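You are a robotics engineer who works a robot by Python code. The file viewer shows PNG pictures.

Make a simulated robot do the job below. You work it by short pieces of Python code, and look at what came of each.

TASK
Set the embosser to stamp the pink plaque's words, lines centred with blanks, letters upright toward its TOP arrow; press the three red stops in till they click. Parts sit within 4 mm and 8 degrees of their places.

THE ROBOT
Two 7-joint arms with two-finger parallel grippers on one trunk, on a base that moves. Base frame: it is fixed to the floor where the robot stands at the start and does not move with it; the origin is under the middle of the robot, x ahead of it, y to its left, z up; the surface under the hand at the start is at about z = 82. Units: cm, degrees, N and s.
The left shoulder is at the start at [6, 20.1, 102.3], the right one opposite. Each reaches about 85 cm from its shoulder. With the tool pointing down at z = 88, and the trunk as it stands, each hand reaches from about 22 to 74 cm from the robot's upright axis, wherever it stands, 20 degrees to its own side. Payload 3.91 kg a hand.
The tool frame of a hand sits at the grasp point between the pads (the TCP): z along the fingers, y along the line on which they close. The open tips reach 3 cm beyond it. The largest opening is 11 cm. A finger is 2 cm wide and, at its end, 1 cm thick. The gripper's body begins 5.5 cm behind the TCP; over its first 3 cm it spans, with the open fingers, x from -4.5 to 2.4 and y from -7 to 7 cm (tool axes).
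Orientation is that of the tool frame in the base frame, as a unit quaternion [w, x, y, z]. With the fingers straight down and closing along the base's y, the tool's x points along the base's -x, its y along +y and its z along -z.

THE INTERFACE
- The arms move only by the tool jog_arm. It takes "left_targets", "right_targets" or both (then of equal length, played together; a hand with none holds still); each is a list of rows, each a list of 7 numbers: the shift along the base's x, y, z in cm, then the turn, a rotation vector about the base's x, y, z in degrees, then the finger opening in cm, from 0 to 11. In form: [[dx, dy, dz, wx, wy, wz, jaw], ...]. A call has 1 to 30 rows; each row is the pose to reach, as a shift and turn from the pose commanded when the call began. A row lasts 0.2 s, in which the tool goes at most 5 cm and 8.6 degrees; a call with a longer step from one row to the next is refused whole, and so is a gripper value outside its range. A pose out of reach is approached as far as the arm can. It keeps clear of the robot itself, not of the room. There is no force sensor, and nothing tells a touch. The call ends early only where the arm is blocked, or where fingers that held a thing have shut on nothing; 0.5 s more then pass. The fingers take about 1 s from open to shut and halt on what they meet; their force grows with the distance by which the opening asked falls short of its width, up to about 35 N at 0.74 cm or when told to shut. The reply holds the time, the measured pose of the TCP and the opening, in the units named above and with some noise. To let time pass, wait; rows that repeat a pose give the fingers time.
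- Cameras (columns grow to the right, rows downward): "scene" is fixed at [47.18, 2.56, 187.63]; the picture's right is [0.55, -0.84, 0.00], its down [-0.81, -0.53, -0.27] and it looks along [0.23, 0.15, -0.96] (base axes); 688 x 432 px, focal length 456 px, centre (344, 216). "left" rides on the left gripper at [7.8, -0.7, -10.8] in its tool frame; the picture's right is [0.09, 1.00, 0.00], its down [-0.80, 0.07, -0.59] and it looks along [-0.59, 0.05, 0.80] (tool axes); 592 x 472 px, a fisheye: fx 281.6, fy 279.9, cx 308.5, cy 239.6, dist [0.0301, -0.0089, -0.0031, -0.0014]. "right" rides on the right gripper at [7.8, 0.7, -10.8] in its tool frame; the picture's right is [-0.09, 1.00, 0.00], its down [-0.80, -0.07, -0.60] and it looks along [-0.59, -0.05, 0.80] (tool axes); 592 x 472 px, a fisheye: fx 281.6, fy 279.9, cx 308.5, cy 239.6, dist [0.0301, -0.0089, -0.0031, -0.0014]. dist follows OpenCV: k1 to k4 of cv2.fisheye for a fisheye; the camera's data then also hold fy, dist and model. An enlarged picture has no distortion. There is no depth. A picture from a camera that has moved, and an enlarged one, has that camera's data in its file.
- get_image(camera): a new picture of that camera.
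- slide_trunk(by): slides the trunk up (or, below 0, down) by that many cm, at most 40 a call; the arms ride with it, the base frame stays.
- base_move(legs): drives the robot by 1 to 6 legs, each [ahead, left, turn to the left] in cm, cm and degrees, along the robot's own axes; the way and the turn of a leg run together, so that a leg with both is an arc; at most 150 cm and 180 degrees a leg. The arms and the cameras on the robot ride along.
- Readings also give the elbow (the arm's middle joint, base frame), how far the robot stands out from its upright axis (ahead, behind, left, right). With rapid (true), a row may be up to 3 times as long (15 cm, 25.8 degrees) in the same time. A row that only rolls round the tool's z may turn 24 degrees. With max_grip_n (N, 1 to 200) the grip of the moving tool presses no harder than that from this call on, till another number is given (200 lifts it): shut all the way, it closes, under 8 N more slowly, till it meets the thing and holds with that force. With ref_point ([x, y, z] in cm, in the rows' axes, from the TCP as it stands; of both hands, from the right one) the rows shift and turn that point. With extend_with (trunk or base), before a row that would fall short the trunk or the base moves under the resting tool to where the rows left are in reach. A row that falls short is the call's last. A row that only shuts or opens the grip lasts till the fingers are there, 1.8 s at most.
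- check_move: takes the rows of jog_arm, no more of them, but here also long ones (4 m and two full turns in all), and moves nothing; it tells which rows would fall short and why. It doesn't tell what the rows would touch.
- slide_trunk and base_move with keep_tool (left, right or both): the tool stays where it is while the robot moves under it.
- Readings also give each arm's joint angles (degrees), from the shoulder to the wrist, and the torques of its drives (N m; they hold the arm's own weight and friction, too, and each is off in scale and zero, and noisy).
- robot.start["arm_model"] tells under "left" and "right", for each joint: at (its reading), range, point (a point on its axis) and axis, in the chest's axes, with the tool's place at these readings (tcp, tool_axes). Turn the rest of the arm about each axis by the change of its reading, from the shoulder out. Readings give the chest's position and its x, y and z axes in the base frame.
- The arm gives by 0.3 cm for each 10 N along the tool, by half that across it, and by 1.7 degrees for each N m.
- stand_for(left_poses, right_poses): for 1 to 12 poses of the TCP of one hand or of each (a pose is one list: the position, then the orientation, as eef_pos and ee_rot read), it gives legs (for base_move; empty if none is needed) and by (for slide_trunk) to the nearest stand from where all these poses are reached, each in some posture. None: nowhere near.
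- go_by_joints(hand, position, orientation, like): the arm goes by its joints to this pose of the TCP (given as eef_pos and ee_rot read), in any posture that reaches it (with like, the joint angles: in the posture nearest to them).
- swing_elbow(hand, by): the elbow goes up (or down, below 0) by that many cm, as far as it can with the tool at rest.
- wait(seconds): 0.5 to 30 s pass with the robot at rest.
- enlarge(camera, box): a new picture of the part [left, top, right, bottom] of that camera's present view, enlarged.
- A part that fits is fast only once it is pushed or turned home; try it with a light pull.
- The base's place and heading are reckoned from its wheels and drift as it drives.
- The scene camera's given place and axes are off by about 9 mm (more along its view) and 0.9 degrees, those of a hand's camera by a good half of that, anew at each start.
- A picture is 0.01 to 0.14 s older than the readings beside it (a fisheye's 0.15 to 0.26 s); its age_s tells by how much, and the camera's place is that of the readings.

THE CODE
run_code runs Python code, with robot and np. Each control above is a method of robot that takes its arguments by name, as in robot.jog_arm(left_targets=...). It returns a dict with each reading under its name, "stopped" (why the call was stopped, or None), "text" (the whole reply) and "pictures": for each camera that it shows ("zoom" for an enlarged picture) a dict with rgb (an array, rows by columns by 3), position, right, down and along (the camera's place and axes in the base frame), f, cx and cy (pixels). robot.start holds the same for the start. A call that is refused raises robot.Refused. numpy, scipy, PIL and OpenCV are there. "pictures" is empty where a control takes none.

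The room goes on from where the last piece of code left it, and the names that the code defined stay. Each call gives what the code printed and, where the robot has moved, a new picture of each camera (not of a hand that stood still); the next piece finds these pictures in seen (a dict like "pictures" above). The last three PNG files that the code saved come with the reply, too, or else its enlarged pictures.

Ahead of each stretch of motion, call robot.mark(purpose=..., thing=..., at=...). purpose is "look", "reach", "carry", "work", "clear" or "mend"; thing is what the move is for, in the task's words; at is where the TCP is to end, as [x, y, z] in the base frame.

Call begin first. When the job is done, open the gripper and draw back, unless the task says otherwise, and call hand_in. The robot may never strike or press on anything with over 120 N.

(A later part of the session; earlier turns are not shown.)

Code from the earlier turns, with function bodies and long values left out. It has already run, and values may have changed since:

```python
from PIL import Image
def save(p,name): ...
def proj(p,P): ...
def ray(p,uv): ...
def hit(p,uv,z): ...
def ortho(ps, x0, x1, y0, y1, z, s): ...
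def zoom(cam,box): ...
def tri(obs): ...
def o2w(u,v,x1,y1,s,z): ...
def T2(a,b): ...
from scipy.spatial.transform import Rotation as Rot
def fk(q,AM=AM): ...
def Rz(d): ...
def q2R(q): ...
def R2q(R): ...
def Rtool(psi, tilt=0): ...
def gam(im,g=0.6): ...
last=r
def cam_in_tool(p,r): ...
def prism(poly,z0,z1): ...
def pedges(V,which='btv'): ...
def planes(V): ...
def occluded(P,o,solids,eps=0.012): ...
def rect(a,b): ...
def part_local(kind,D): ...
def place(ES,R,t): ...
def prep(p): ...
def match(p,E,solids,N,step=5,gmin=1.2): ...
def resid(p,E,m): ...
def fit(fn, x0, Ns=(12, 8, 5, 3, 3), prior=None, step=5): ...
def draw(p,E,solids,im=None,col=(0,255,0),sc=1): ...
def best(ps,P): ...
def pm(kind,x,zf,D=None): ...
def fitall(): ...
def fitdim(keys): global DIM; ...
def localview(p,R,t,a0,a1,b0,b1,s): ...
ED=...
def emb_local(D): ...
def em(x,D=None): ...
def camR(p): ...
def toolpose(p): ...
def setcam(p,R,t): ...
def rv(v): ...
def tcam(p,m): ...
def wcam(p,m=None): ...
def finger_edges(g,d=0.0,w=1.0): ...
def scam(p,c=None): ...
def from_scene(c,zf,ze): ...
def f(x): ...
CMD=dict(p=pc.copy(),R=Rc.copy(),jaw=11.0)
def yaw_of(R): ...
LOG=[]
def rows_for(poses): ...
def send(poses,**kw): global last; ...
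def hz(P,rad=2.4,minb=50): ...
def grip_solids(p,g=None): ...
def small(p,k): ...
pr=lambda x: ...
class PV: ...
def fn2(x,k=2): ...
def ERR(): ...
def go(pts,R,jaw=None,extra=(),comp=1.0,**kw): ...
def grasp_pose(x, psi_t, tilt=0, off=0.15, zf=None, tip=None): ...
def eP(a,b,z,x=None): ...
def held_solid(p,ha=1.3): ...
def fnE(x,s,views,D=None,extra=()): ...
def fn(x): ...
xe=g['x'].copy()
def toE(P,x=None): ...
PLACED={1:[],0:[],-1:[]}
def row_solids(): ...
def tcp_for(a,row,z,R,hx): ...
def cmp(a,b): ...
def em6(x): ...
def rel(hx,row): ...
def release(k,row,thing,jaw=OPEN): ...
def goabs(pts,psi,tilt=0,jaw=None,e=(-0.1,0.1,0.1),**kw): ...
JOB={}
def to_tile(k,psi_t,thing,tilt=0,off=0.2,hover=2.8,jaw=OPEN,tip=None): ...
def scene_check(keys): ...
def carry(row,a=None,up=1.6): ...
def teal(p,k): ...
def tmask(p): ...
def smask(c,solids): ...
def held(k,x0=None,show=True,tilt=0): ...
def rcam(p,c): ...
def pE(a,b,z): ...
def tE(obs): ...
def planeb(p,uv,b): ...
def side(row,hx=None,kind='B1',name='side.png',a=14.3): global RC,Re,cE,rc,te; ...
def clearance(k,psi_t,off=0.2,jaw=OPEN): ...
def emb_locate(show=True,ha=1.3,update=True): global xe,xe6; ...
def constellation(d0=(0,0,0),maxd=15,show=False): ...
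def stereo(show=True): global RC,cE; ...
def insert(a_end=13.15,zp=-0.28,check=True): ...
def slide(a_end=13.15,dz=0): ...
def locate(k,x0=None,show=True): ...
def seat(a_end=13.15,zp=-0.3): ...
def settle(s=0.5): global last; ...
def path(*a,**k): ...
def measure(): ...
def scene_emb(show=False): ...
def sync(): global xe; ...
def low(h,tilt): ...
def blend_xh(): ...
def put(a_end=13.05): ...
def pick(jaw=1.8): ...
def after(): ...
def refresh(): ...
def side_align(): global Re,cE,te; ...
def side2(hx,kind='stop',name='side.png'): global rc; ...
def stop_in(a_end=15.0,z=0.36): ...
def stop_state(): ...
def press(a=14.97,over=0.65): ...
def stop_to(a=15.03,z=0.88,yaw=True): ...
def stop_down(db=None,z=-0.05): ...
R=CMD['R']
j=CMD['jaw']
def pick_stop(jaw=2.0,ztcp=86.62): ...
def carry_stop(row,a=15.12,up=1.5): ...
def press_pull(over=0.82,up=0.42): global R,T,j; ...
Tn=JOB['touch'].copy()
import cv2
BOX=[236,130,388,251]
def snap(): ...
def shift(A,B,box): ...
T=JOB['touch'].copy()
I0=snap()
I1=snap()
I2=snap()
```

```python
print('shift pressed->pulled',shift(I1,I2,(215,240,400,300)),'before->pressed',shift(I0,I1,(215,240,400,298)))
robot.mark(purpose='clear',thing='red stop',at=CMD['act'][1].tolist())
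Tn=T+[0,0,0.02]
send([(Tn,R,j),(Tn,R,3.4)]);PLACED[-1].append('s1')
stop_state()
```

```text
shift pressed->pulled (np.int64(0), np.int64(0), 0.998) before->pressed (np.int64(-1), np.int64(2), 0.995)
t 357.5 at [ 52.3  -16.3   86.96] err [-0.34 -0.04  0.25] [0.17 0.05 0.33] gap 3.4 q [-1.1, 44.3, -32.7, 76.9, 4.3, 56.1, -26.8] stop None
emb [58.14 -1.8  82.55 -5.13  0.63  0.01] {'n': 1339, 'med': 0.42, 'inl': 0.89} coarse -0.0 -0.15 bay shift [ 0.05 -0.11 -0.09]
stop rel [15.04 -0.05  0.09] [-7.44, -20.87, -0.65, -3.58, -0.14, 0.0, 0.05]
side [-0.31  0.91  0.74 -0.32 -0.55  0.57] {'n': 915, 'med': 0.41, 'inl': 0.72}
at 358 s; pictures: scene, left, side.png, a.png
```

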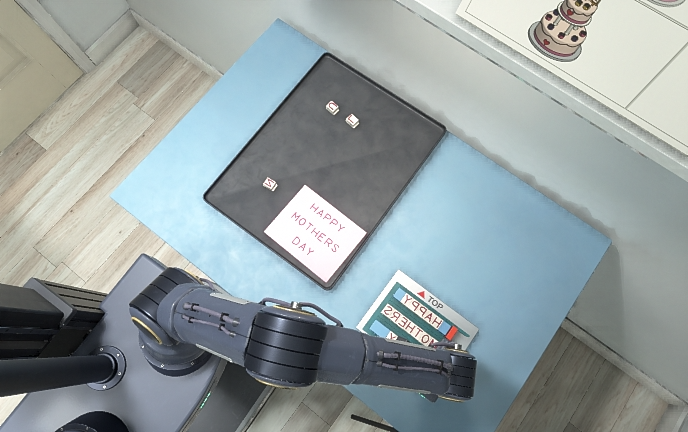

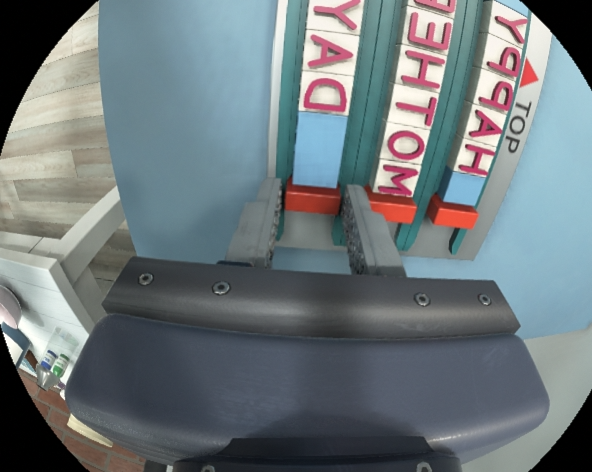

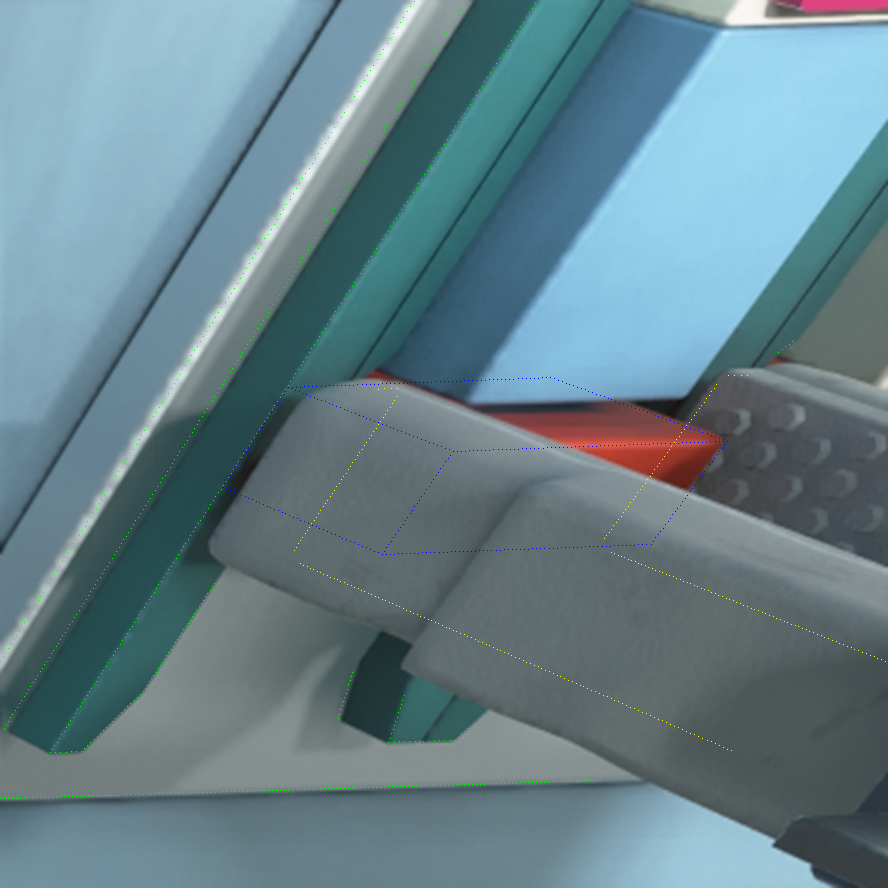

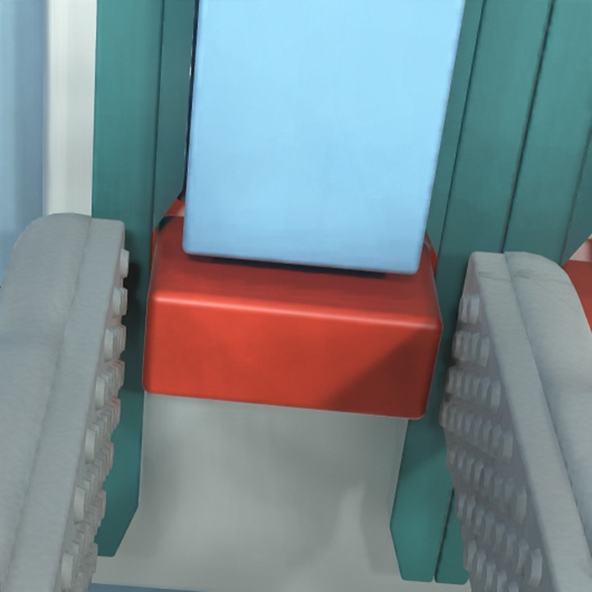

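```python
Re0=Rz(xe[3]-90);p0=CMD['p'].copy();v=Re0@[0.06,ED['p']+0.02,0]
robot.mark(purpose='reach',thing='red stop',at=(CMD['act'][1]+v).tolist())
send(path([p0+[0,0,2.0],p0+v+[0,0,2.0],p0+v+[0,0,1.05]],R,jaw=3.4,blend=0.7,acc=0.8))
JOB.update(row=0,k='s3',xh=np.array([-0.03,0.01,4.3,0,0,0]))
stop_state()
PM=hz(eP(15.0,0,1.5),7.0);save(PM,'b.png')
```

```text
t 359.1 at [ 56.86 -16.69  87.93] err [-0.23  0.02  0.17] [ 0.3  -0.05  0.24] gap 3.4 q [4.4, 44.6, -32.0, 70.9, 4.4, 60.2, -31.1] stop None
emb [58.26 -1.85 82.55 -5.33  0.27 -0.14] {'n': 1284, 'med': 0.28, 'inl': 0.95} coarse -0.0 0.1 bay shift [ 0.03  0.07 -0.01]
stop rel [14.92  0.01  1.09] [-6.94, -22.19, -0.57, -3.76, 0.0, -0.1, -0.01]
side [-0.25  0.86  0.74 -0.48 -0.16  0.35] {'n': 966, 'med': 0.35, 'inl': 0.72}
at 359 s; pictures: scene, left, side.png, a.png, b.png
```

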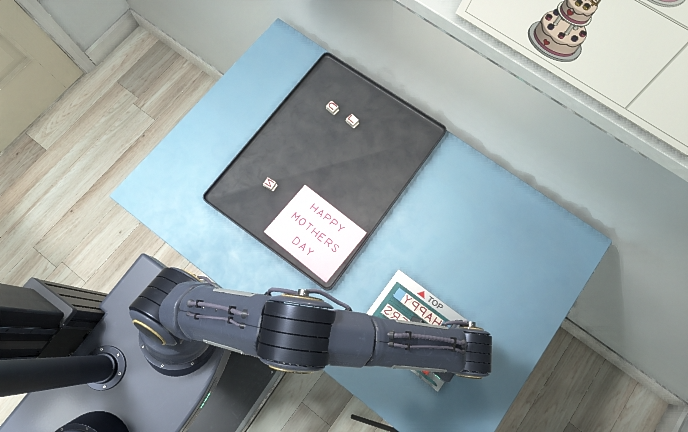

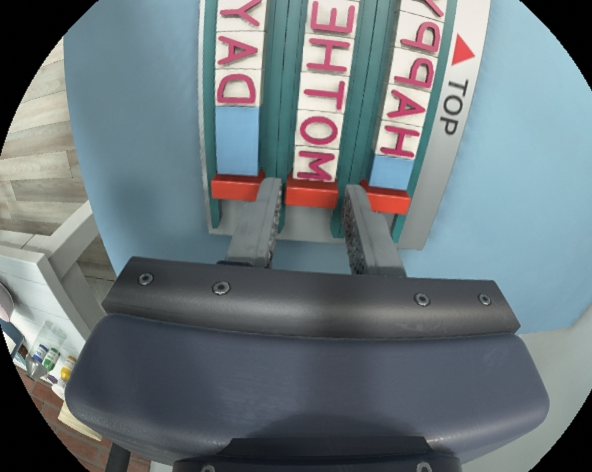

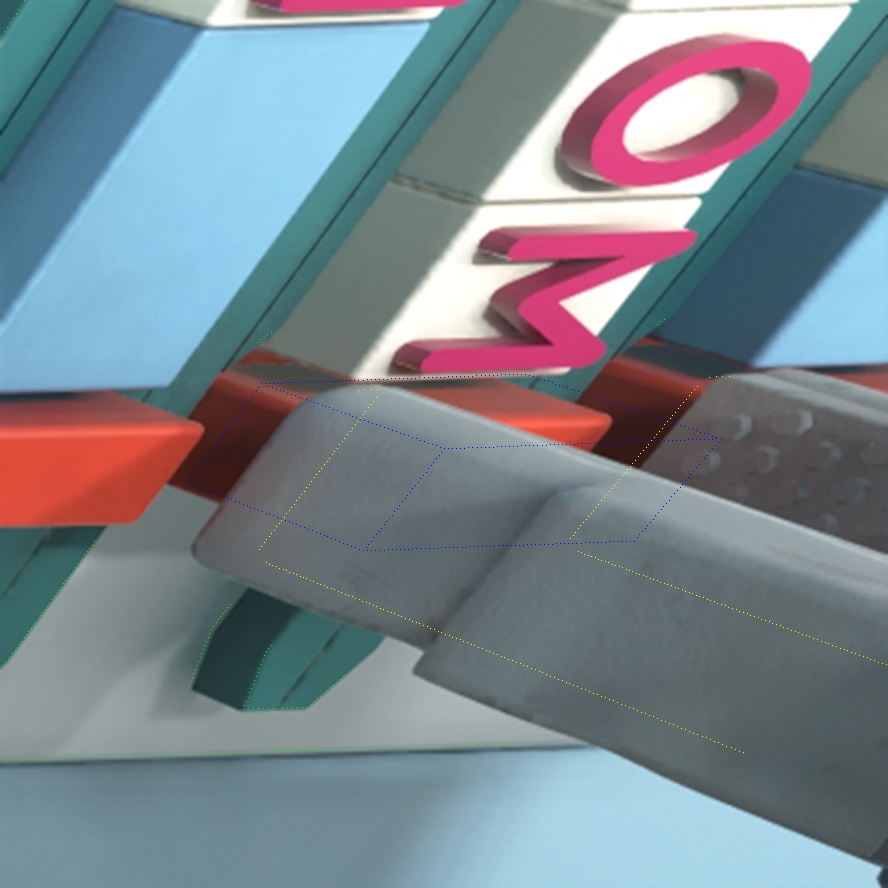

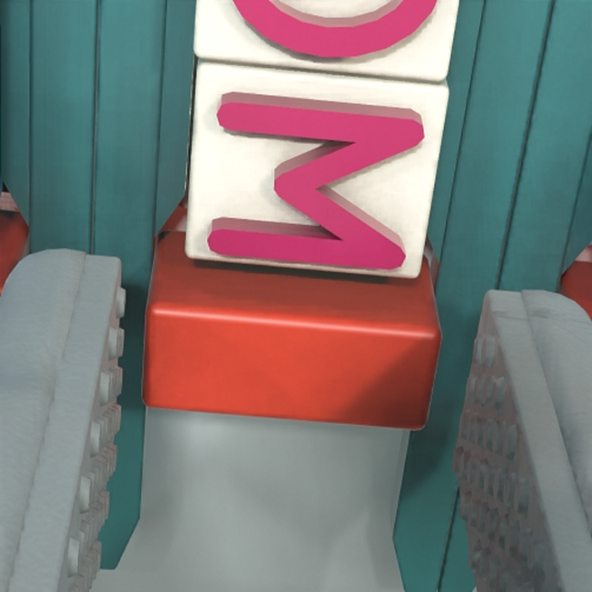

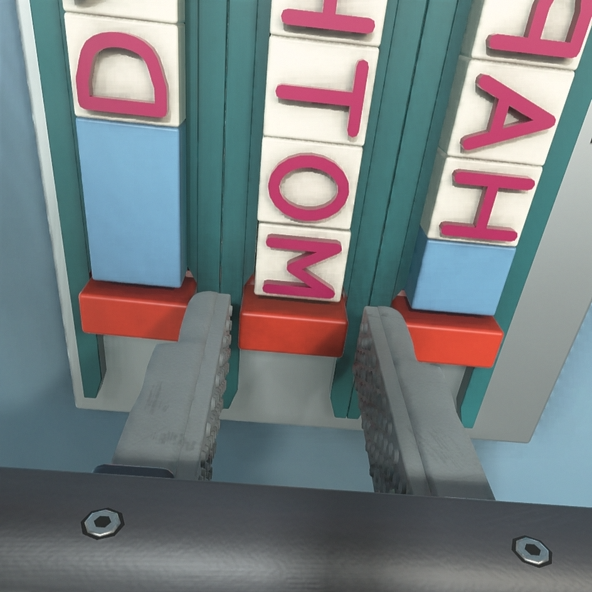

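```python
def stop_line(p):
    I=p['rgb'].astype(float);red=I[...,0]-0.5*(I[...,1]+I[...,2]);c=wcam(p);out={}
    for row in(-1,0,1):
        pts=[]
        for db in np.linspace(-1.25,1.25,26):
            Re,te=em6(xe6);u,v=proj(c,te+Re@[15.62,row*ED['p']+db,2.0]);u=int(round(u));v=int(round(v))
            col=red[v-14:v+15,u-1:u+2].mean(1)
            if col[:4].mean()<70 or col[-3:].mean()>25: continue
            th=0.5*(col[2:7].mean()+col[-3:].mean());i=np.where(col<th)[0][0]
            pts.append((u,v-14+i-1+(col[i-1]-th)/(col[i-1]-col[i])))
        out[row]=np.array(pts)
    ref=np.vstack([out[-1],out[1]]);k=np.polyfit(ref[:,0],ref[:,1],1)
    sc=p['f']/np.linalg.norm(np.array(p['position'])-eP(15.6,0,2))
    for row in out: d=(out[row][:,1]-np.polyval(k,out[row][:,0]))/sc;print('row',row,'n',len(d),'off mm',(10*np.median(d)).round(2),'sd',(10*d.std()).round(2))
stop_line(PM)
```

```text
row -1 n 25 off mm -0.02 sd 0.07
row 0 n 25 off mm 0.78 sd 0.06
row 1 n 21 off mm -0.01 sd 0.15
at 359 s; pictures: none, as the robot has not moved
```

```python
p0=CMD['p'].copy();v=Re0@[0.13,0,-1.05]
robot.mark(purpose='mend',thing='red stop',at=(CMD['act'][1]+v).tolist())
send([(p0+v*f,R,3.4) for f in (0.4,0.9,1)]);stop_state()
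assert abs(JOB['end'][1])<0.15 and abs(JOB['end'][2])<0.22
send([(CMD['p'],R,2.0)]);stop_state()
stop_line(hz(eP(15.0,0,1.5),7.0))
```

```text
t 360.1 at [ 56.76 -16.83  86.81] err [-0.32  0.01  0.1 ] [0.3  0.06 0.24] gap 3.4 q [4.2, 46.0, -33.1, 70.9, 6.0, 59.0, -32.0] stop None
emb [58.08 -1.78 82.51 -5.34  0.31 -0.21] {'n': 1718, 'med': 0.42, 'inl': 0.92} coarse -0.05 -0.2 bay shift [-0.05 -0.19 -0.03]
stop rel [15.11  0.09 -0.  ] [-6.61, -22.53, -0.54, -3.62, 0.01, -0.03, 0.03]
side [-0.42  0.92  0.68 -0.56 -0.19  0.35] {'n': 970, 'med': 0.32, 'inl': 0.68}
t 360.9 at [ 56.83 -16.78  86.91] err [-0.25  0.06  0.2 ] [-0.08 -0.28  0.29] gap 2.9 q [4.1, 45.8, -33.1, 71.4, 6.0, 58.3, -32.0] stop None
emb [58.21 -1.78 82.72 -5.29  0.42 -0.2 ] {'n': 1355, 'med': 0.33, 'inl': 0.95} coarse 0.05 0.1 bay shift [-0.01  0.14  0.21]
stop rel [15.1   0.04 -0.11] [-6.71, -22.7, -0.95, -3.96, -0.13, -0.1, 0.0]
side [-0.28  0.93  0.88 -0.6  -0.29  0.38] {'n': 969, 'med': 0.3, 'inl': 0.69}
row -1 n 25 off mm 0.12 sd 0.5
row 0 n 22 off mm 1.12 sd 0.07
row 1 n 20 off mm 0.18 sd 0.65
at 361 s; pictures: scene, left, side.png, a.png
```

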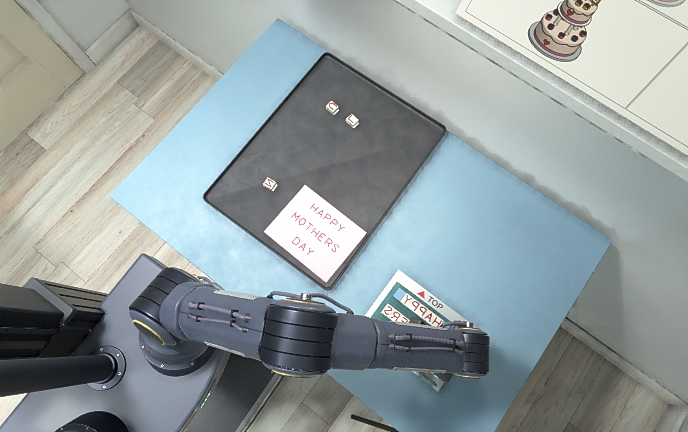

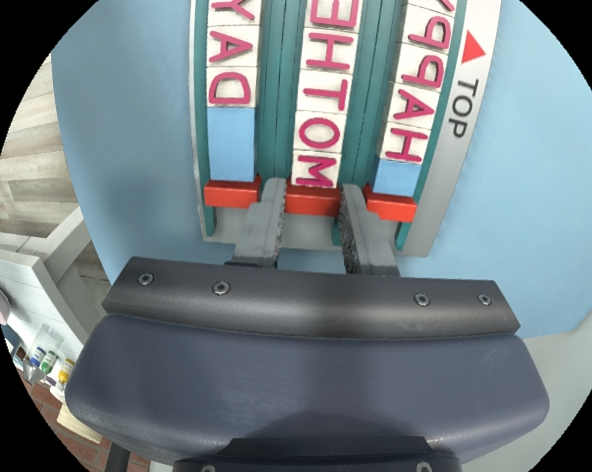

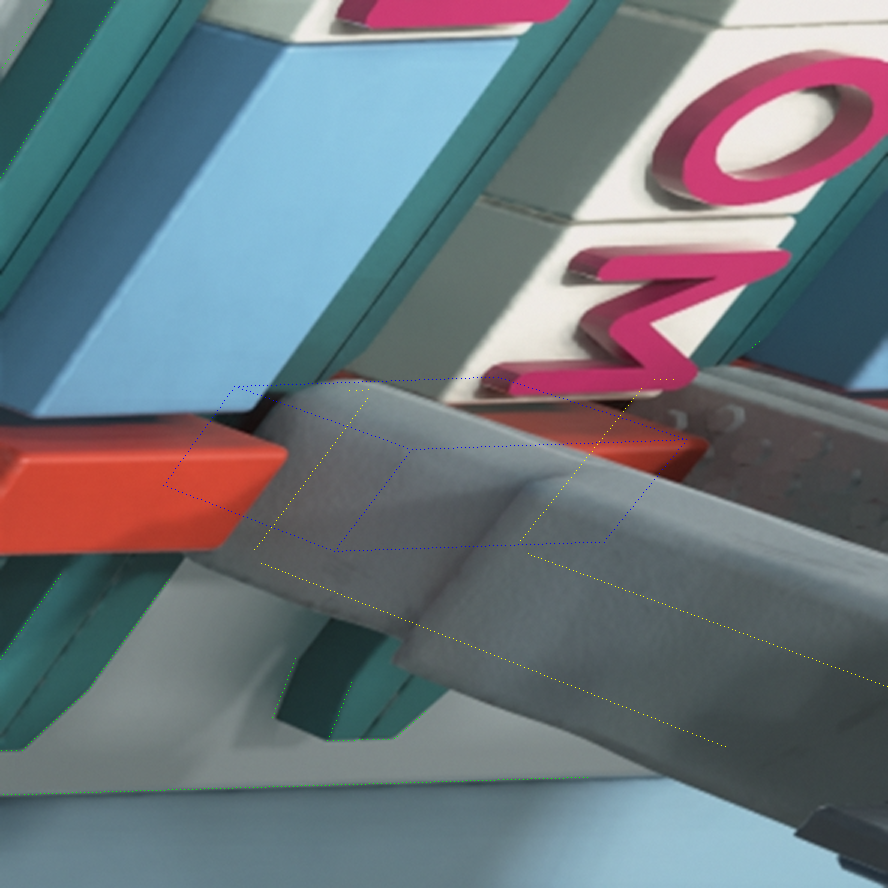

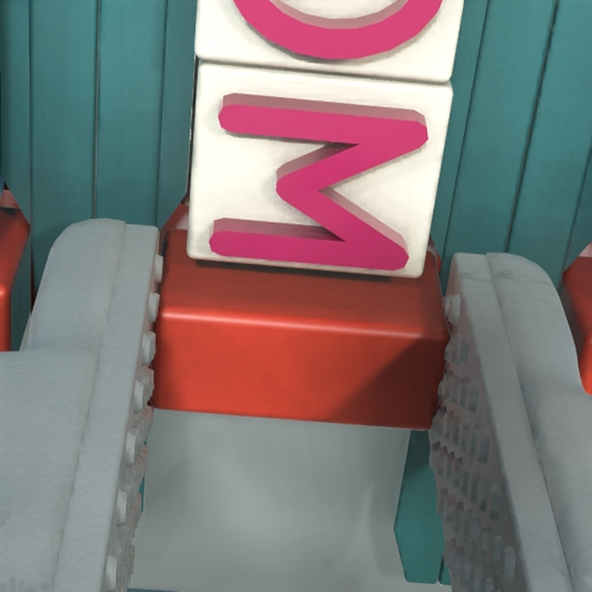

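```python
JOB['xh']=np.array([-0.03,-0.01,4.17,0,0,0])
p0=CMD['p'].copy();Tn=p0+Re0@[-0.04,-0.02,0];j=2.0
robot.mark(purpose='mend',thing='red stop',at=CMD['act'][1].tolist())
send([(p0+[0,0,0.4],R,j),(p0+[0,0,1.2],R,j),(Tn+[0,0,1.6],R,j),(Tn+[0,0,1.45],R,j),(Tn+[0,0,1.0],R,j),(Tn+[0,0,0.92],R,j)]);stop_state()
```

```text
t 362.4 at [ 56.8  -16.72  87.82] err [-0.26  0.08  0.19] [-0.15 -0.19  0.31] gap 2.89 q [3.5, 44.8, -33.3, 71.3, 5.4, 59.4, -31.6] stop None
emb [58.28 -1.7  82.56 -5.28  0.11 -0.17] {'n': 1270, 'med': 0.26, 'inl': 0.94} coarse -0.15 0.1 bay shift [-0.09  0.07 -0.16]
stop rel [15.13 -0.08  1.09] [-6.43, -22.24, -0.46, -3.87, 0.03, -0.03, -0.06]
side [-0.23  1.    0.74 -0.56  0.06  0.4 ] {'n': 975, 'med': 0.36, 'inl': 0.68}
at 362 s; pictures: scene, left, side.png, a.png
```

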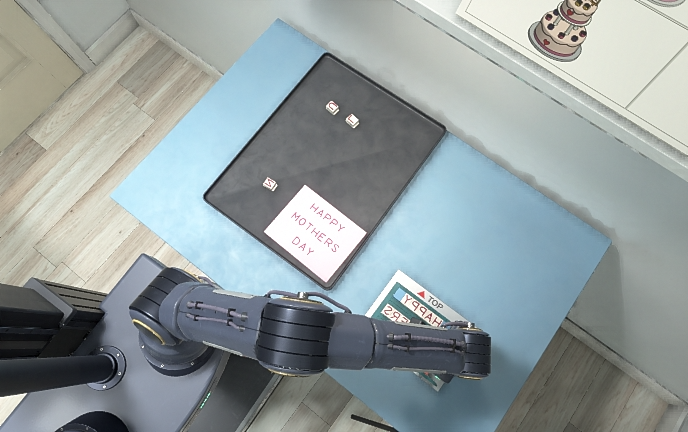

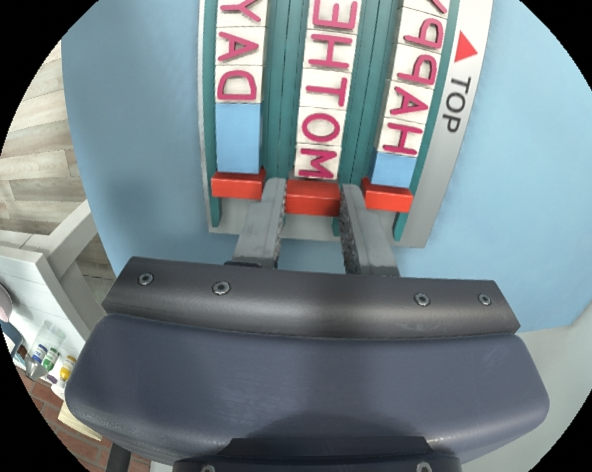

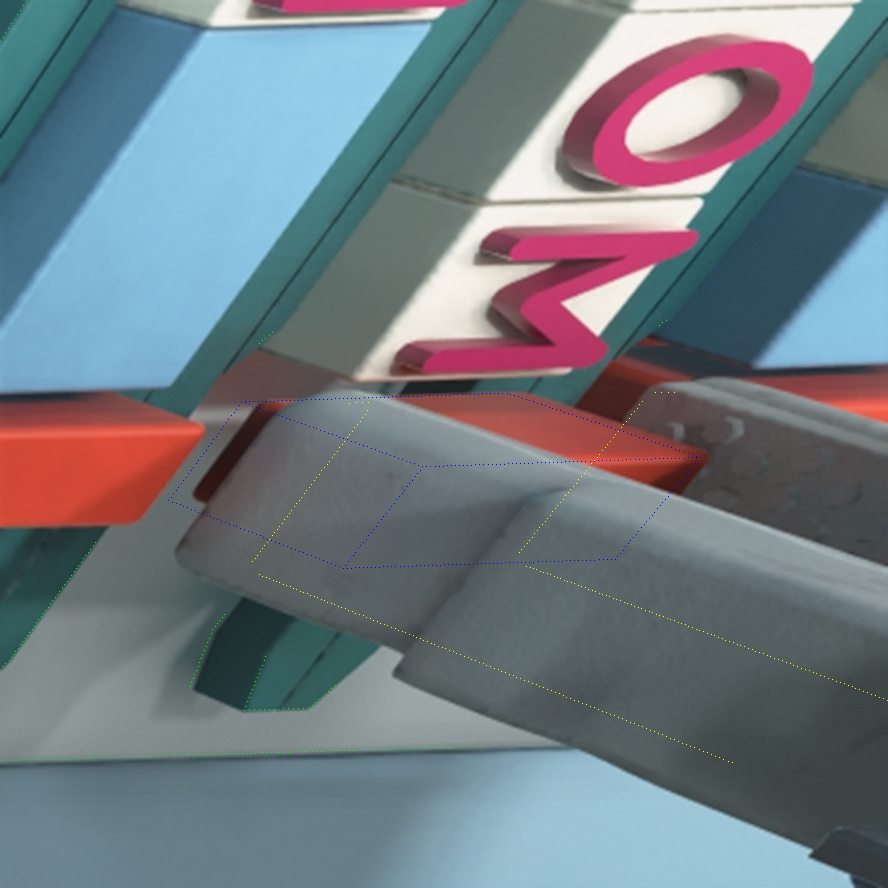

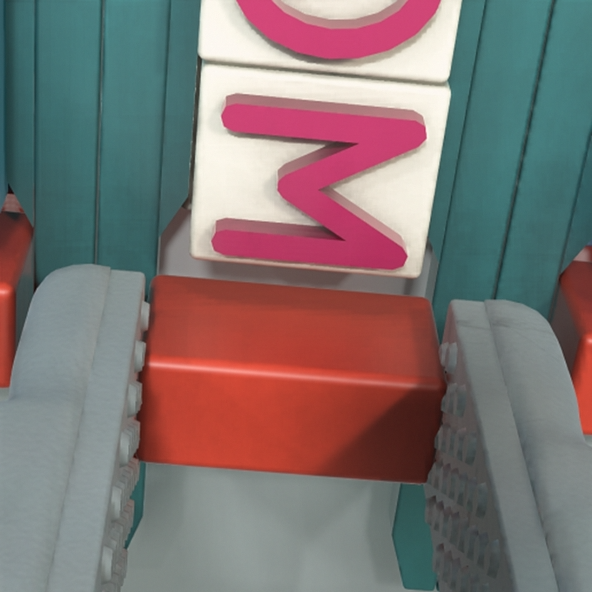

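```python
p0=CMD['p'].copy();d=Re0@[-0.03,0.07,0];JOB['touch']=p0+d-[0,0,1.02]
send([(p0+d-[0,0,1.0*f],R,j) for f in (0.1,0.4,0.7,0.95,1)]);stop_state()
def stop_line(p):
    I=p['rgb'].astype(float);red=I[...,0]-0.5*(I[...,1]+I[...,2]);c=wcam(p);out={}
    for row in(-1,0,1):
        pts=[]
        for db in np.linspace(-1.25,1.25,26):
            if row*db<-0.4: continue
            Re,te=em6(xe6);u,v=proj(c,te+Re@[15.62,row*ED['p']+db,2.0]);u=int(round(u));v=int(round(v))
            col=red[v-14:v+15,u-1:u+2].mean(1)
            if col[:4].mean()<50 or col[-3:].mean()>25: continue
            th=0.5*(col[2:7].mean()+col[-3:].mean());i=np.where(col<th)[0][0]
            pts.append((u,v-14+i-1+(col[i-1]-th)/(col[i-1]-col[i])))
        out[row]=np.array(pts)
    ref=np.vstack([out[-1],out[1]]);k=np.polyfit(ref[:,0],ref[:,1],1)
    sc=p['f']/np.linalg.norm(np.array(p['position'])-eP(15.6,0,2))
    for row in out: d=(out[row][:,1]-np.polyval(k,out[row][:,0]))/sc;print('row',row,'n',len(d),'off mm',(10*np.median(d)).round(2),'sd',(10*d.std()).round(2))
stop_line(hz(eP(15.0,0,1.5),7.0))
```

```text
t 363.7 at [ 56.86 -16.84  86.89] err [-0.28 -0.06  0.26] [ 0.01 -0.02  0.27] gap 2.89 q [4.4, 45.8, -32.8, 71.3, 5.9, 58.5, -32.0] stop None
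emb [58.23 -1.82 82.72 -5.33  0.03 -0.15] {'n': 1348, 'med': 0.23, 'inl': 0.96} coarse 0.2 -0.1 bay shift [ 0.12 -0.05  0.16]
stop rel [15.11  0.02 -0.  ] [-5.45, -22.27, -1.25, -3.87, -0.26, -0.06, -0.06]
side [-0.25  0.87  0.86 -0.42  0.06  0.34] {'n': 950, 'med': 0.34, 'inl': 0.72}
row -1 n 17 off mm 0.0 sd 0.02
row 0 n 23 off mm 0.91 sd 0.07
row 1 n 17 off mm -0.03 sd 0.06
at 364 s; pictures: scene, left, side.png, a.png
```

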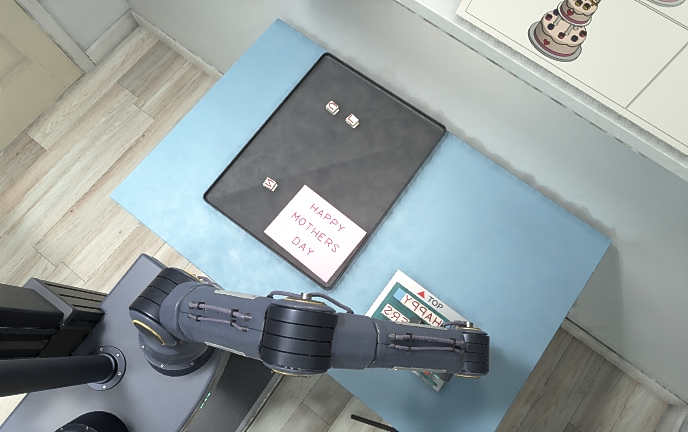

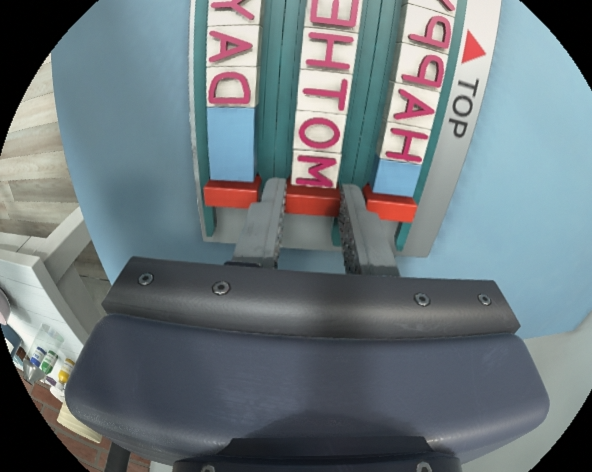

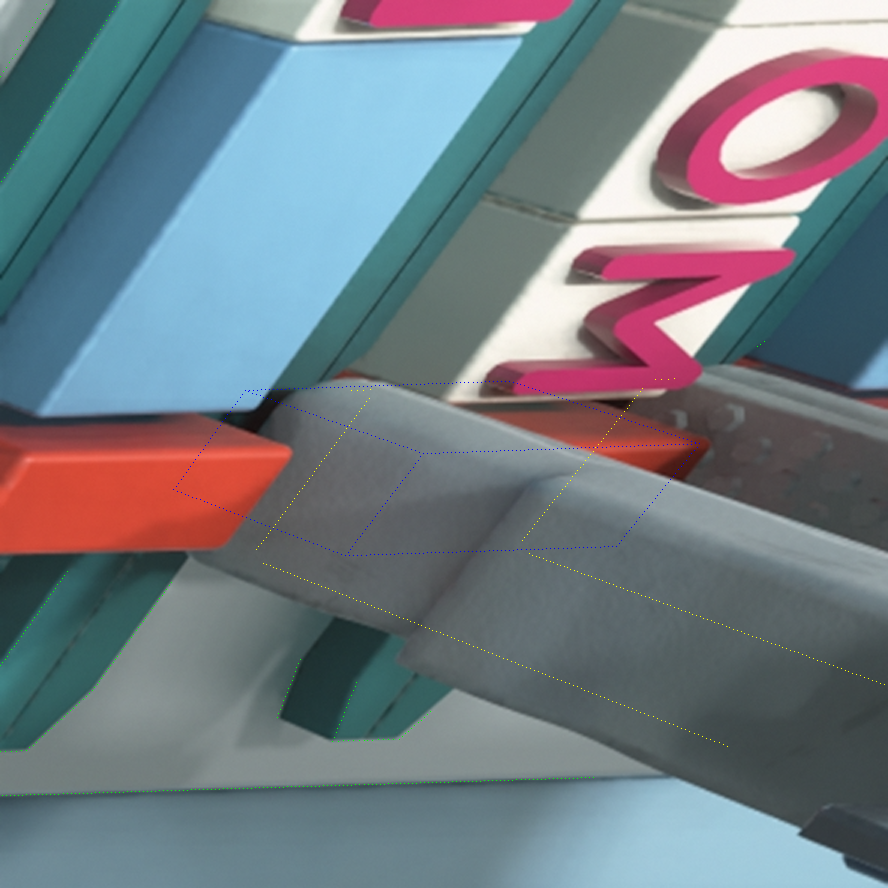

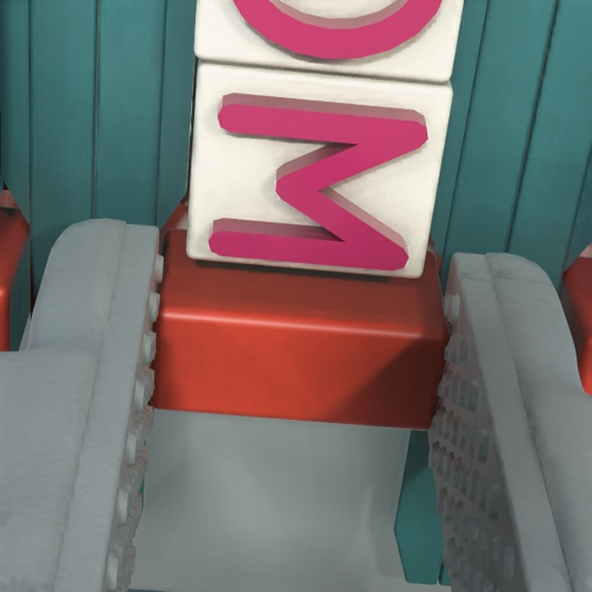

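```python
T=CMD['p']-[0,0,0.07];JOB['touch']=T.copy()
robot.mark(purpose='work',thing='red stop',at=(CMD['act'][1]-[0,0,0.13]).tolist())
I0=snap()
send([(T-[0,0,0.88*f],R,j) for f in (0.3,0.6,0.85,1)]);stop_state();I1=snap()
stop_line(hz(eP(15.0,0,1.5),7.0));print(shift(I0,I1,(215,150,400,290)))
```

```text
t 364.7 at [ 56.74 -16.78  86.73] err [-0.4  -0.    1.05] [-0.02  0.03  0.14] gap 2.89 q [4.8, 46.3, -32.5, 70.8, 6.0, 58.5, -32.1] stop None
emb [58.15 -1.83 82.67 -5.38  0.14 -0.1 ] {'n': 1766, 'med': 0.3, 'inl': 0.96} coarse -0.05 -0.1 bay shift [ 0.01 -0.1  -0.05]
stop rel [15.06 -0.01 -0.1 ] [-1.14, -9.84, -1.31, -1.35, -0.39, -1.05, -0.02]
side [-0.32  0.97  0.88 -0.46 -0.14  0.27] {'n': 960, 'med': 0.29, 'inl': 0.69}
row -1 n 17 off mm 0.01 sd 0.02
row 0 n 22 off mm 0.0 sd 0.06
row 1 n 17 off mm -0.03 sd 0.06
(np.int64(2), np.int64(6), 0.997)
at 365 s; pictures: scene, side.png, a.png
```

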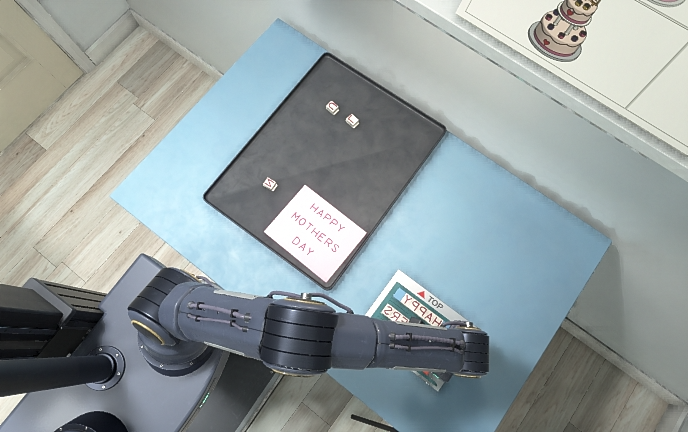

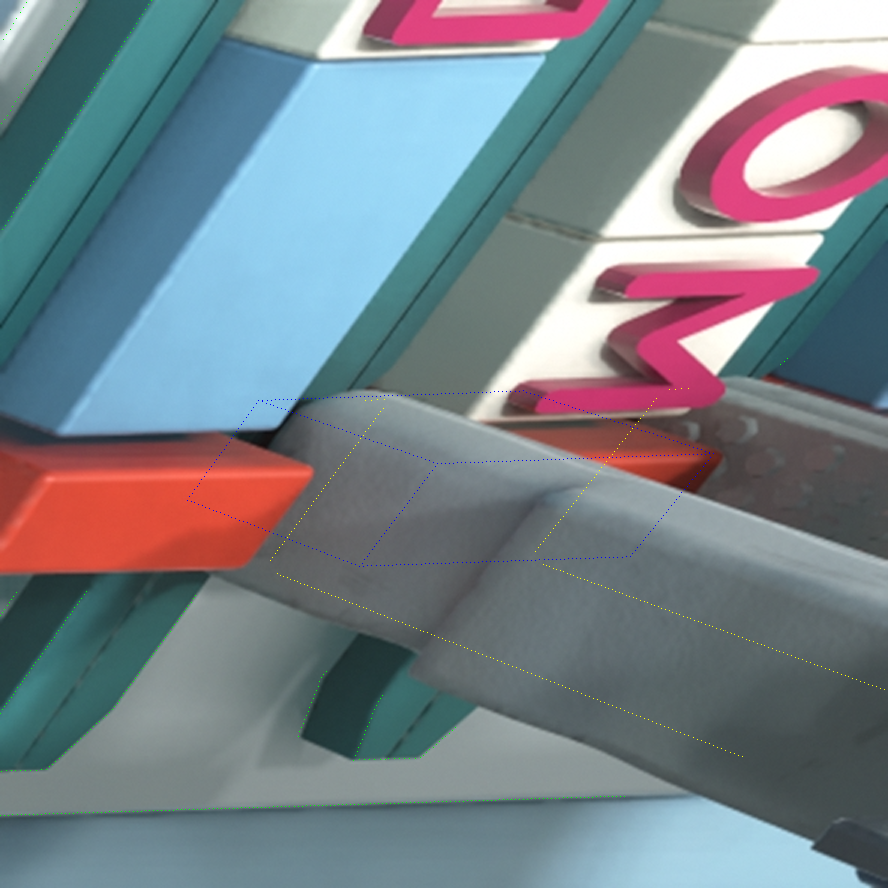

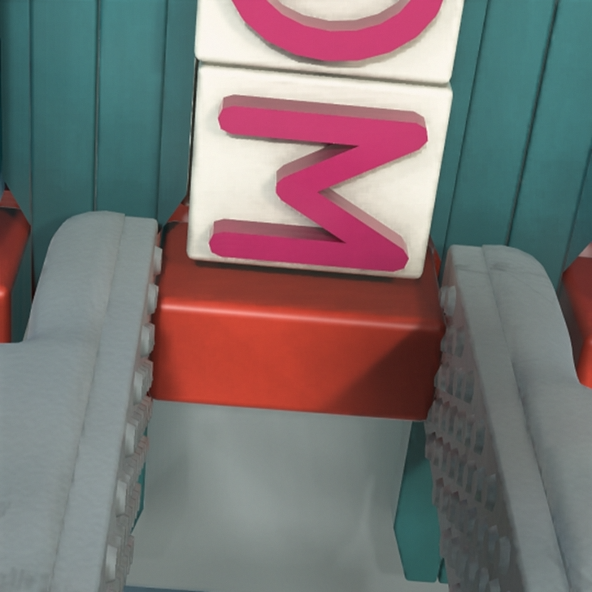

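```python
send([(T+[0,0,v],R,j) for v in (-0.5,-0.05,0.19)]);settle();stop_state();I2=snap()
stop_line(hz(eP(15.0,0,1.5),7.0));print(shift(I1,I2,(215,150,400,290)))
```

```text
t 365.8 at [ 56.99 -16.71  86.92] err [-0.15  0.07  0.17] [0.05 0.19 0.2 ] gap 2.89 q [4.8, 45.8, -32.5, 71.0, 5.8, 58.7, -32.1] stop None
t 366.3 [ 56.96 -16.71  86.88] [4.6, 45.8, -32.6, 71.0, 5.7, 58.7, -32.0]
emb [58.21 -1.74 82.68 -4.96  0.1  -0.17] {'n': 1282, 'med': 0.26, 'inl': 0.95} coarse -0.1 0.15 bay shift [-0.09  0.18  0.01]
stop rel [15.05  0.03  0.04] [-6.48, -23.35, -0.97, -3.68, -0.2, -0.13, 0.01]
side [-0.46  1.05  0.81 -0.58  0.07  0.39] {'n': 965, 'med': 0.31, 'inl': 0.67}
row -1 n 17 off mm 0.0 sd 0.02
row 0 n 23 off mm 0.66 sd 0.04
row 1 n 17 off mm -0.02 sd 0.06
(np.int64(-3), np.int64(-3), 0.992)
at 366 s; pictures: scene, side.png, a.png
```

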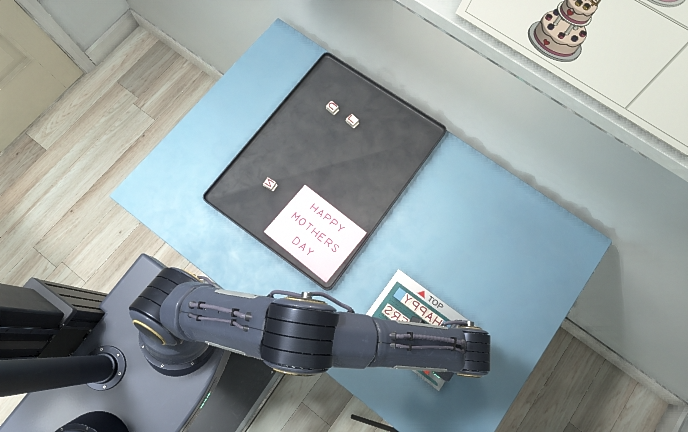

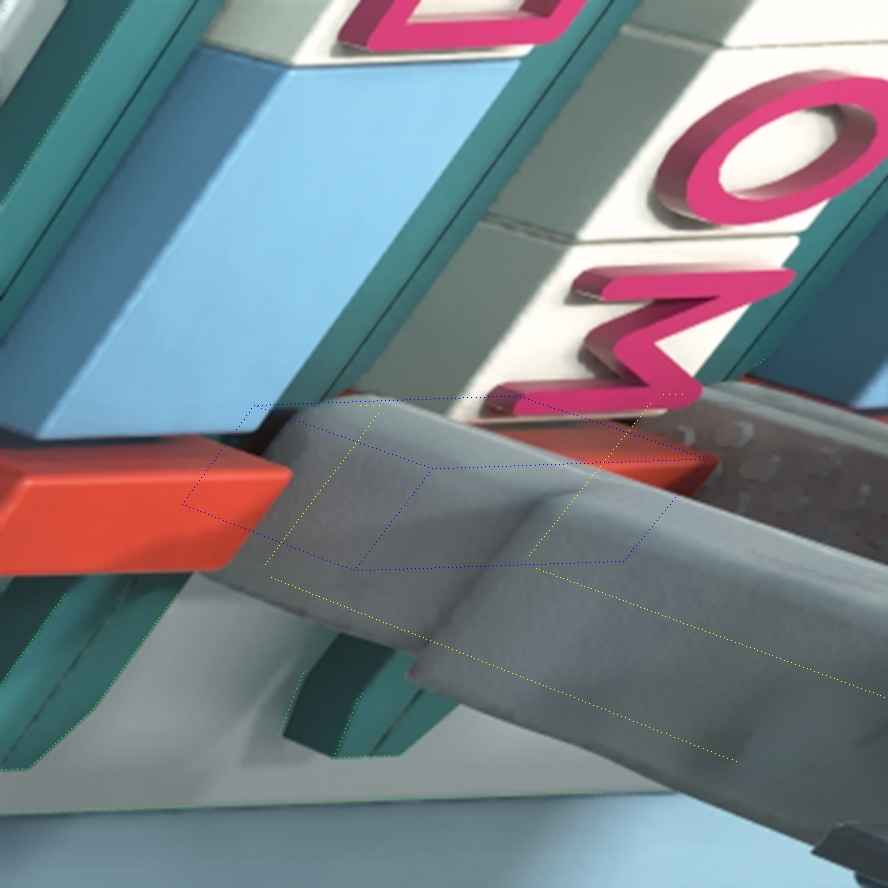

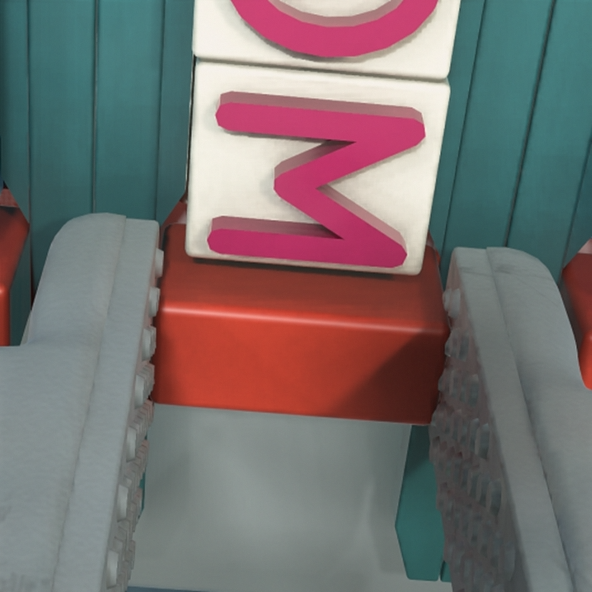

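```python
Image.fromarray(np.hstack([I0,I1,I2])[150:480]).save('cmp.png')
print('stop in hand',shift(I0,I1,(215,315,380,385)),shift(I1,I2,(215,315,380,385)))
AM=robot.start['arm_model']['left'];print(AM.keys() if isinstance(AM,dict) else type(AM))
print({k:v for k,v in last.items() if k not in('pictures','text')})
print(AM)
```

```text
stop in hand (np.int64(0), np.int64(0), 0.997) (np.int64(0), np.int64(0), 0.994)
dict_keys(['at', 'range', 'point', 'axis', 'slides', 'tcp', 'tool_axes'])
{'stopped': None, 'time': 366.3, 'left_eef_pos': [57.04, -16.56, 86.88], 'left_ee_rot': [-0.001, 0.738, 0.674, 0.001], 'left_finger_gap': 2.89, 'left_joint angles': [4.6, 45.8, -32.6, 71.0, 5.7, 58.7, -32.0], 'left_joint torques': [-6.48, -23.35, -0.97, -3.68, -0.2, -0.13, 0.01], 'left_elbow': [44.69, 7.35, 123.62], 'right_eef_pos': [9.41, -5.24, 108.92], 'right_ee_rot': [-0.002, 0.723, 0.691, 0.0], 'right_finger_gap': 11.0, 'right_joint angles': [-34.3, 26.6, -3.8, 81.7, -15.6, 82.6, 34.3], 'right_joint torques': [-4.36, -10.59, 1.65, -7.05, 0.13, -0.01, -0.01], 'right_elbow': [-7.03, 21.36, 133.43], 'trunk travel left (down, up)': [-46.7, 12.3], 'robot x, y, heading': [16.26, 38.62, -92.4], 'stands out': [59.0, 28.7, 48.9, 29.7], 'chest position': [16.25, 38.66, 102.37], 'chest axes': [[-0.0447, -0.999, -0.0022], [0.999, -0.0447, -0.0007], [0.0006, -0.0022, 1.0]]}
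{'at': [-10.12, 0.15, 2.26, 90.96, -19.61, 93.15, 12.02], 'range': [[-129.0, 129.0], [-84.0, 118.0], [-147.0, 147.0], [2.0, 152.0], [-164.0, 164.0], [-115.0, 115.0], [-172.0, 172.0]], 'point': [[5.87, 14.58, -15.08], [5.85, 20.09, 0.04], [5.87, 23.56, 9.57], [5.89, 31.65, 31.8], [15.64, 29.57, 32.37], [36.36, 25.16, 33.57], [36.37, 25.16, 26.57]], 'axis': [[-0.0013, 0.3424, 0.9396], [0.1762, 0.9249, -0.3368], [-0.0012, -0.342, -0.9397], [0.2149, 0.9177, -0.3343], [-0.9765, 0.2081, -0.0566], [0.2083, 0.9781, 0.0009], [-0.0019, -0.0006, 1.0]], 'slides': [False, False, False, False, False, False, False], 'tcp': [36.4, 25.17, 13.07], 'tool_axes': [[-1.0, 0.0, -0.0019], [0.0, 1.0, 0.0006], [0.0019, 0.0006, -1.0]]}
at 366 s; pictures: cmp.png
```

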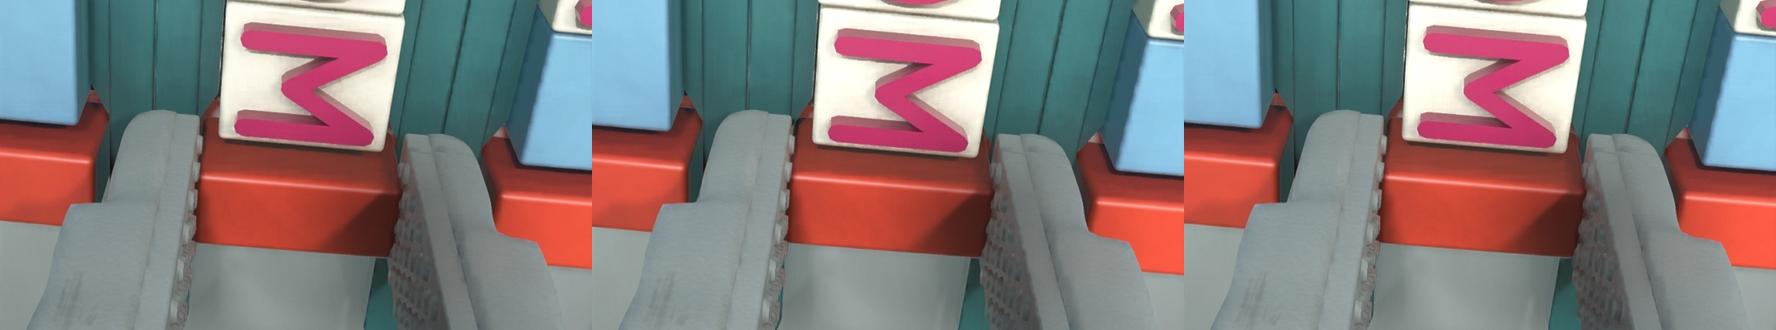

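```python
def jac(q,r):
    Rm=np.eye(3);tm=np.zeros(3);ax=[];pt=[]
    for i in range(7):
        a=np.array(AM['axis'][i]);p=np.array(AM['point'][i]);ax.append(Rm@a);pt.append(Rm@p+tm)
        Ri=Rot.from_rotvec(a*np.radians(q[i]-AM['at'][i])).as_matrix();tm=tm+Rm@(p-Ri@p);Rm=Rm@Ri
    C=np.array(r['chest axes']).T;E=Rz(xe[3]-90).T@C
    tip=Rm@np.array(AM['tcp'])+tm+[0,0,-3.3]
    return np.array([np.r_[E@np.cross(a,tip-p)/100,E@a] for a,p in zip(ax,pt)])
ent={L['r']['time']:L['r'] for L in LOG};ent[366.3]=last
groups={'mid1':([308.9,310.4,311.2],[307.4,312.3,313.3,314.3,315.2]),'top':([325.6,326.3,330.3],[327.4,328.3,329.3]),'bot':([343.2,344.1,347.2,348.4,351.7],[345.2,346.1,349.7,350.6,354.4,355.3,356.1,357.5]),'mid2':([359.1,360.1,362.4],[360.9,363.7,364.7,365.8,366.3])}
sig=np.array([.5,.6,.3,.3,.05,.05,.04])
for g,(fr,ts) in groups.items():
    t0=np.mean([ent[t]['left_joint torques'] for t in fr],0);print(g,t0.round(2))
    for t in ts:
        r=ent[t];J=jac(r['left_joint angles'],r);d=np.array(r['left_joint torques'])-t0
        A=np.vstack([J/sig[:,None],np.diag([0,0,0,1/.3,1/.1,1/.3])]);w=np.linalg.lstsq(A,np.r_[d/sig,np.zeros(6)],rcond=None)[0]
        print('  ',t,'F(a,b,z) on stop',w[:3].round(1),'M',w[3:].round(2))
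print(np.sqrt(np.diag(np.linalg.inv(A.T@A))).round(2))
```

```text
mid1 [ -6.95 -21.69  -0.65  -3.6    0.05   0.04   0.  ]
   307.4 F(a,b,z) on stop [ -2.5   2.3 -14.3] M [-0.01  0.08  0.03]
   312.3 F(a,b,z) on stop [-0.9  2.2 -2.7] M [ 0.03 -0.01 -0.04]
   313.3 F(a,b,z) on stop [  2.6   3.5 -20. ] M [-0.31  0.11 -0.13]
   314.3 F(a,b,z) on stop [-1.   0.2  9.3] M [ 0.17 -0.07 -0.12]
   315.2 F(a,b,z) on stop [-0.1  0.8 -0.2] M [-0.1  -0.01 -0.01]
top [ -6.92 -24.42  -1.32  -3.6   -0.1   -0.05  -0.  ]
   327.4 F(a,b,z) on stop [ 1.  -0.2 -7.6] M [ 0.01  0.07 -0.04]
   328.3 F(a,b,z) on stop [  4.7   1.4 -25.5] M [-0.08  0.2   0.02]
   329.3 F(a,b,z) on stop [1.1 0.3 1.6] M [ 0.08 -0.03  0.01]
bot [ -6.84 -21.6   -0.67  -3.69  -0.05   0.01  -0.02]
   345.2 F(a,b,z) on stop [-0.2 -0.1 -1.2] M [ 0.12 -0.02  0.01]
   346.1 F(a,b,z) on stop [  4.1   0.9 -23.3] M [-0.26  0.16 -0.04]
   349.7 F(a,b,z) on stop [ 0.5  1.7 -5.4] M [-0.16  0.02 -0.03]
   350.6 F(a,b,z) on stop [  3.9   0.8 -21.9] M [-0.15  0.17  0.03]
   354.4 F(a,b,z) on stop [ 1.8 -0.2 -3.7] M [-0.12 -0.02 -0.05]
   355.3 F(a,b,z) on stop [  4.2  -0.4 -20.7] M [ 0.04  0.15 -0.01]
   356.1 F(a,b,z) on stop [ 1.1 -2.3  3.9] M [ 0.23 -0.05 -0.06]
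   357.5 F(a,b,z) on stop [-0.1 -0.7 -0.4] M [0.3  0.02 0.06]
mid2 [ -6.66 -22.32  -0.52  -3.75   0.01  -0.05  -0.01]
   360.9 F(a,b,z) on stop [-0.2  0.5  0.8] M [0.06 0.   0.01]
   363.7 F(a,b,z) on stop [-0.6  1.8 -0.2] M [-0.16  0.01 -0.04]
   364.7 F(a,b,z) on stop [  3.3   5.2 -22. ] M [-0.3   0.14 -0.01]
   365.8 F(a,b,z) on stop [-0.6  1.3  0.6] M [0.24 0.   0.03]
   366.3 F(a,b,z) on stop [-0.4  0.7  0.7] M [ 0.1  -0.02  0.02]
[0.45 0.7  0.86 0.18 0.1  0.04]
at 366 s; pictures: none, as the robot has not moved
```

```python
Re0=Rz(xe[3]-90);d=Re0@[-0.015,-0.055,0];T0=T.copy();T=T0+d
robot.mark(purpose='work',thing='red stop',at=(CMD['act'][1]-[0,0,0.13]).tolist())
send([(T0+d*f+[0,0,v],R,j) for f,v in ((0,0.7),(0,1.45),(0,1.75),(0,1.55),(0,1.1),(0.2,0.7),(0.7,0.38),(1,0.16),(1,0.08))]);stop_state()
stop_line(hz(eP(15.0,0,1.5),7.0));I0=snap();print('vs seated',shift(I1,I0,(215,150,400,290)))
```

```text
t 368.4 at [ 56.87 -16.68  86.76] err [-0.21  0.08  0.12] [ 0.09 -0.09  0.22] gap 2.89 q [4.6, 45.7, -32.4, 71.3, 5.4, 58.5, -31.8] stop None
emb [58.25 -1.77 82.48 -5.07  0.01 -0.08] {'n': 1152, 'med': 0.25, 'inl': 0.98} coarse -0.1 0.0 bay shift [ 0.02  0.   -0.2 ]
stop rel [15.   -0.05  0.11] [-6.64, -22.26, -0.48, -3.65, 0.1, 0.15, -0.06]
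side [-0.45  1.02  0.61 -0.45  0.15  0.28] {'n': 971, 'med': 0.33, 'inl': 0.67}
row -1 n 17 off mm -0.0 sd 0.02
row 0 n 22 off mm 0.59 sd 0.05
row 1 n 17 off mm -0.03 sd 0.06
vs seated (np.int64(2), np.int64(-1), 0.983)
at 368 s; pictures: scene, side.png, a.png
```

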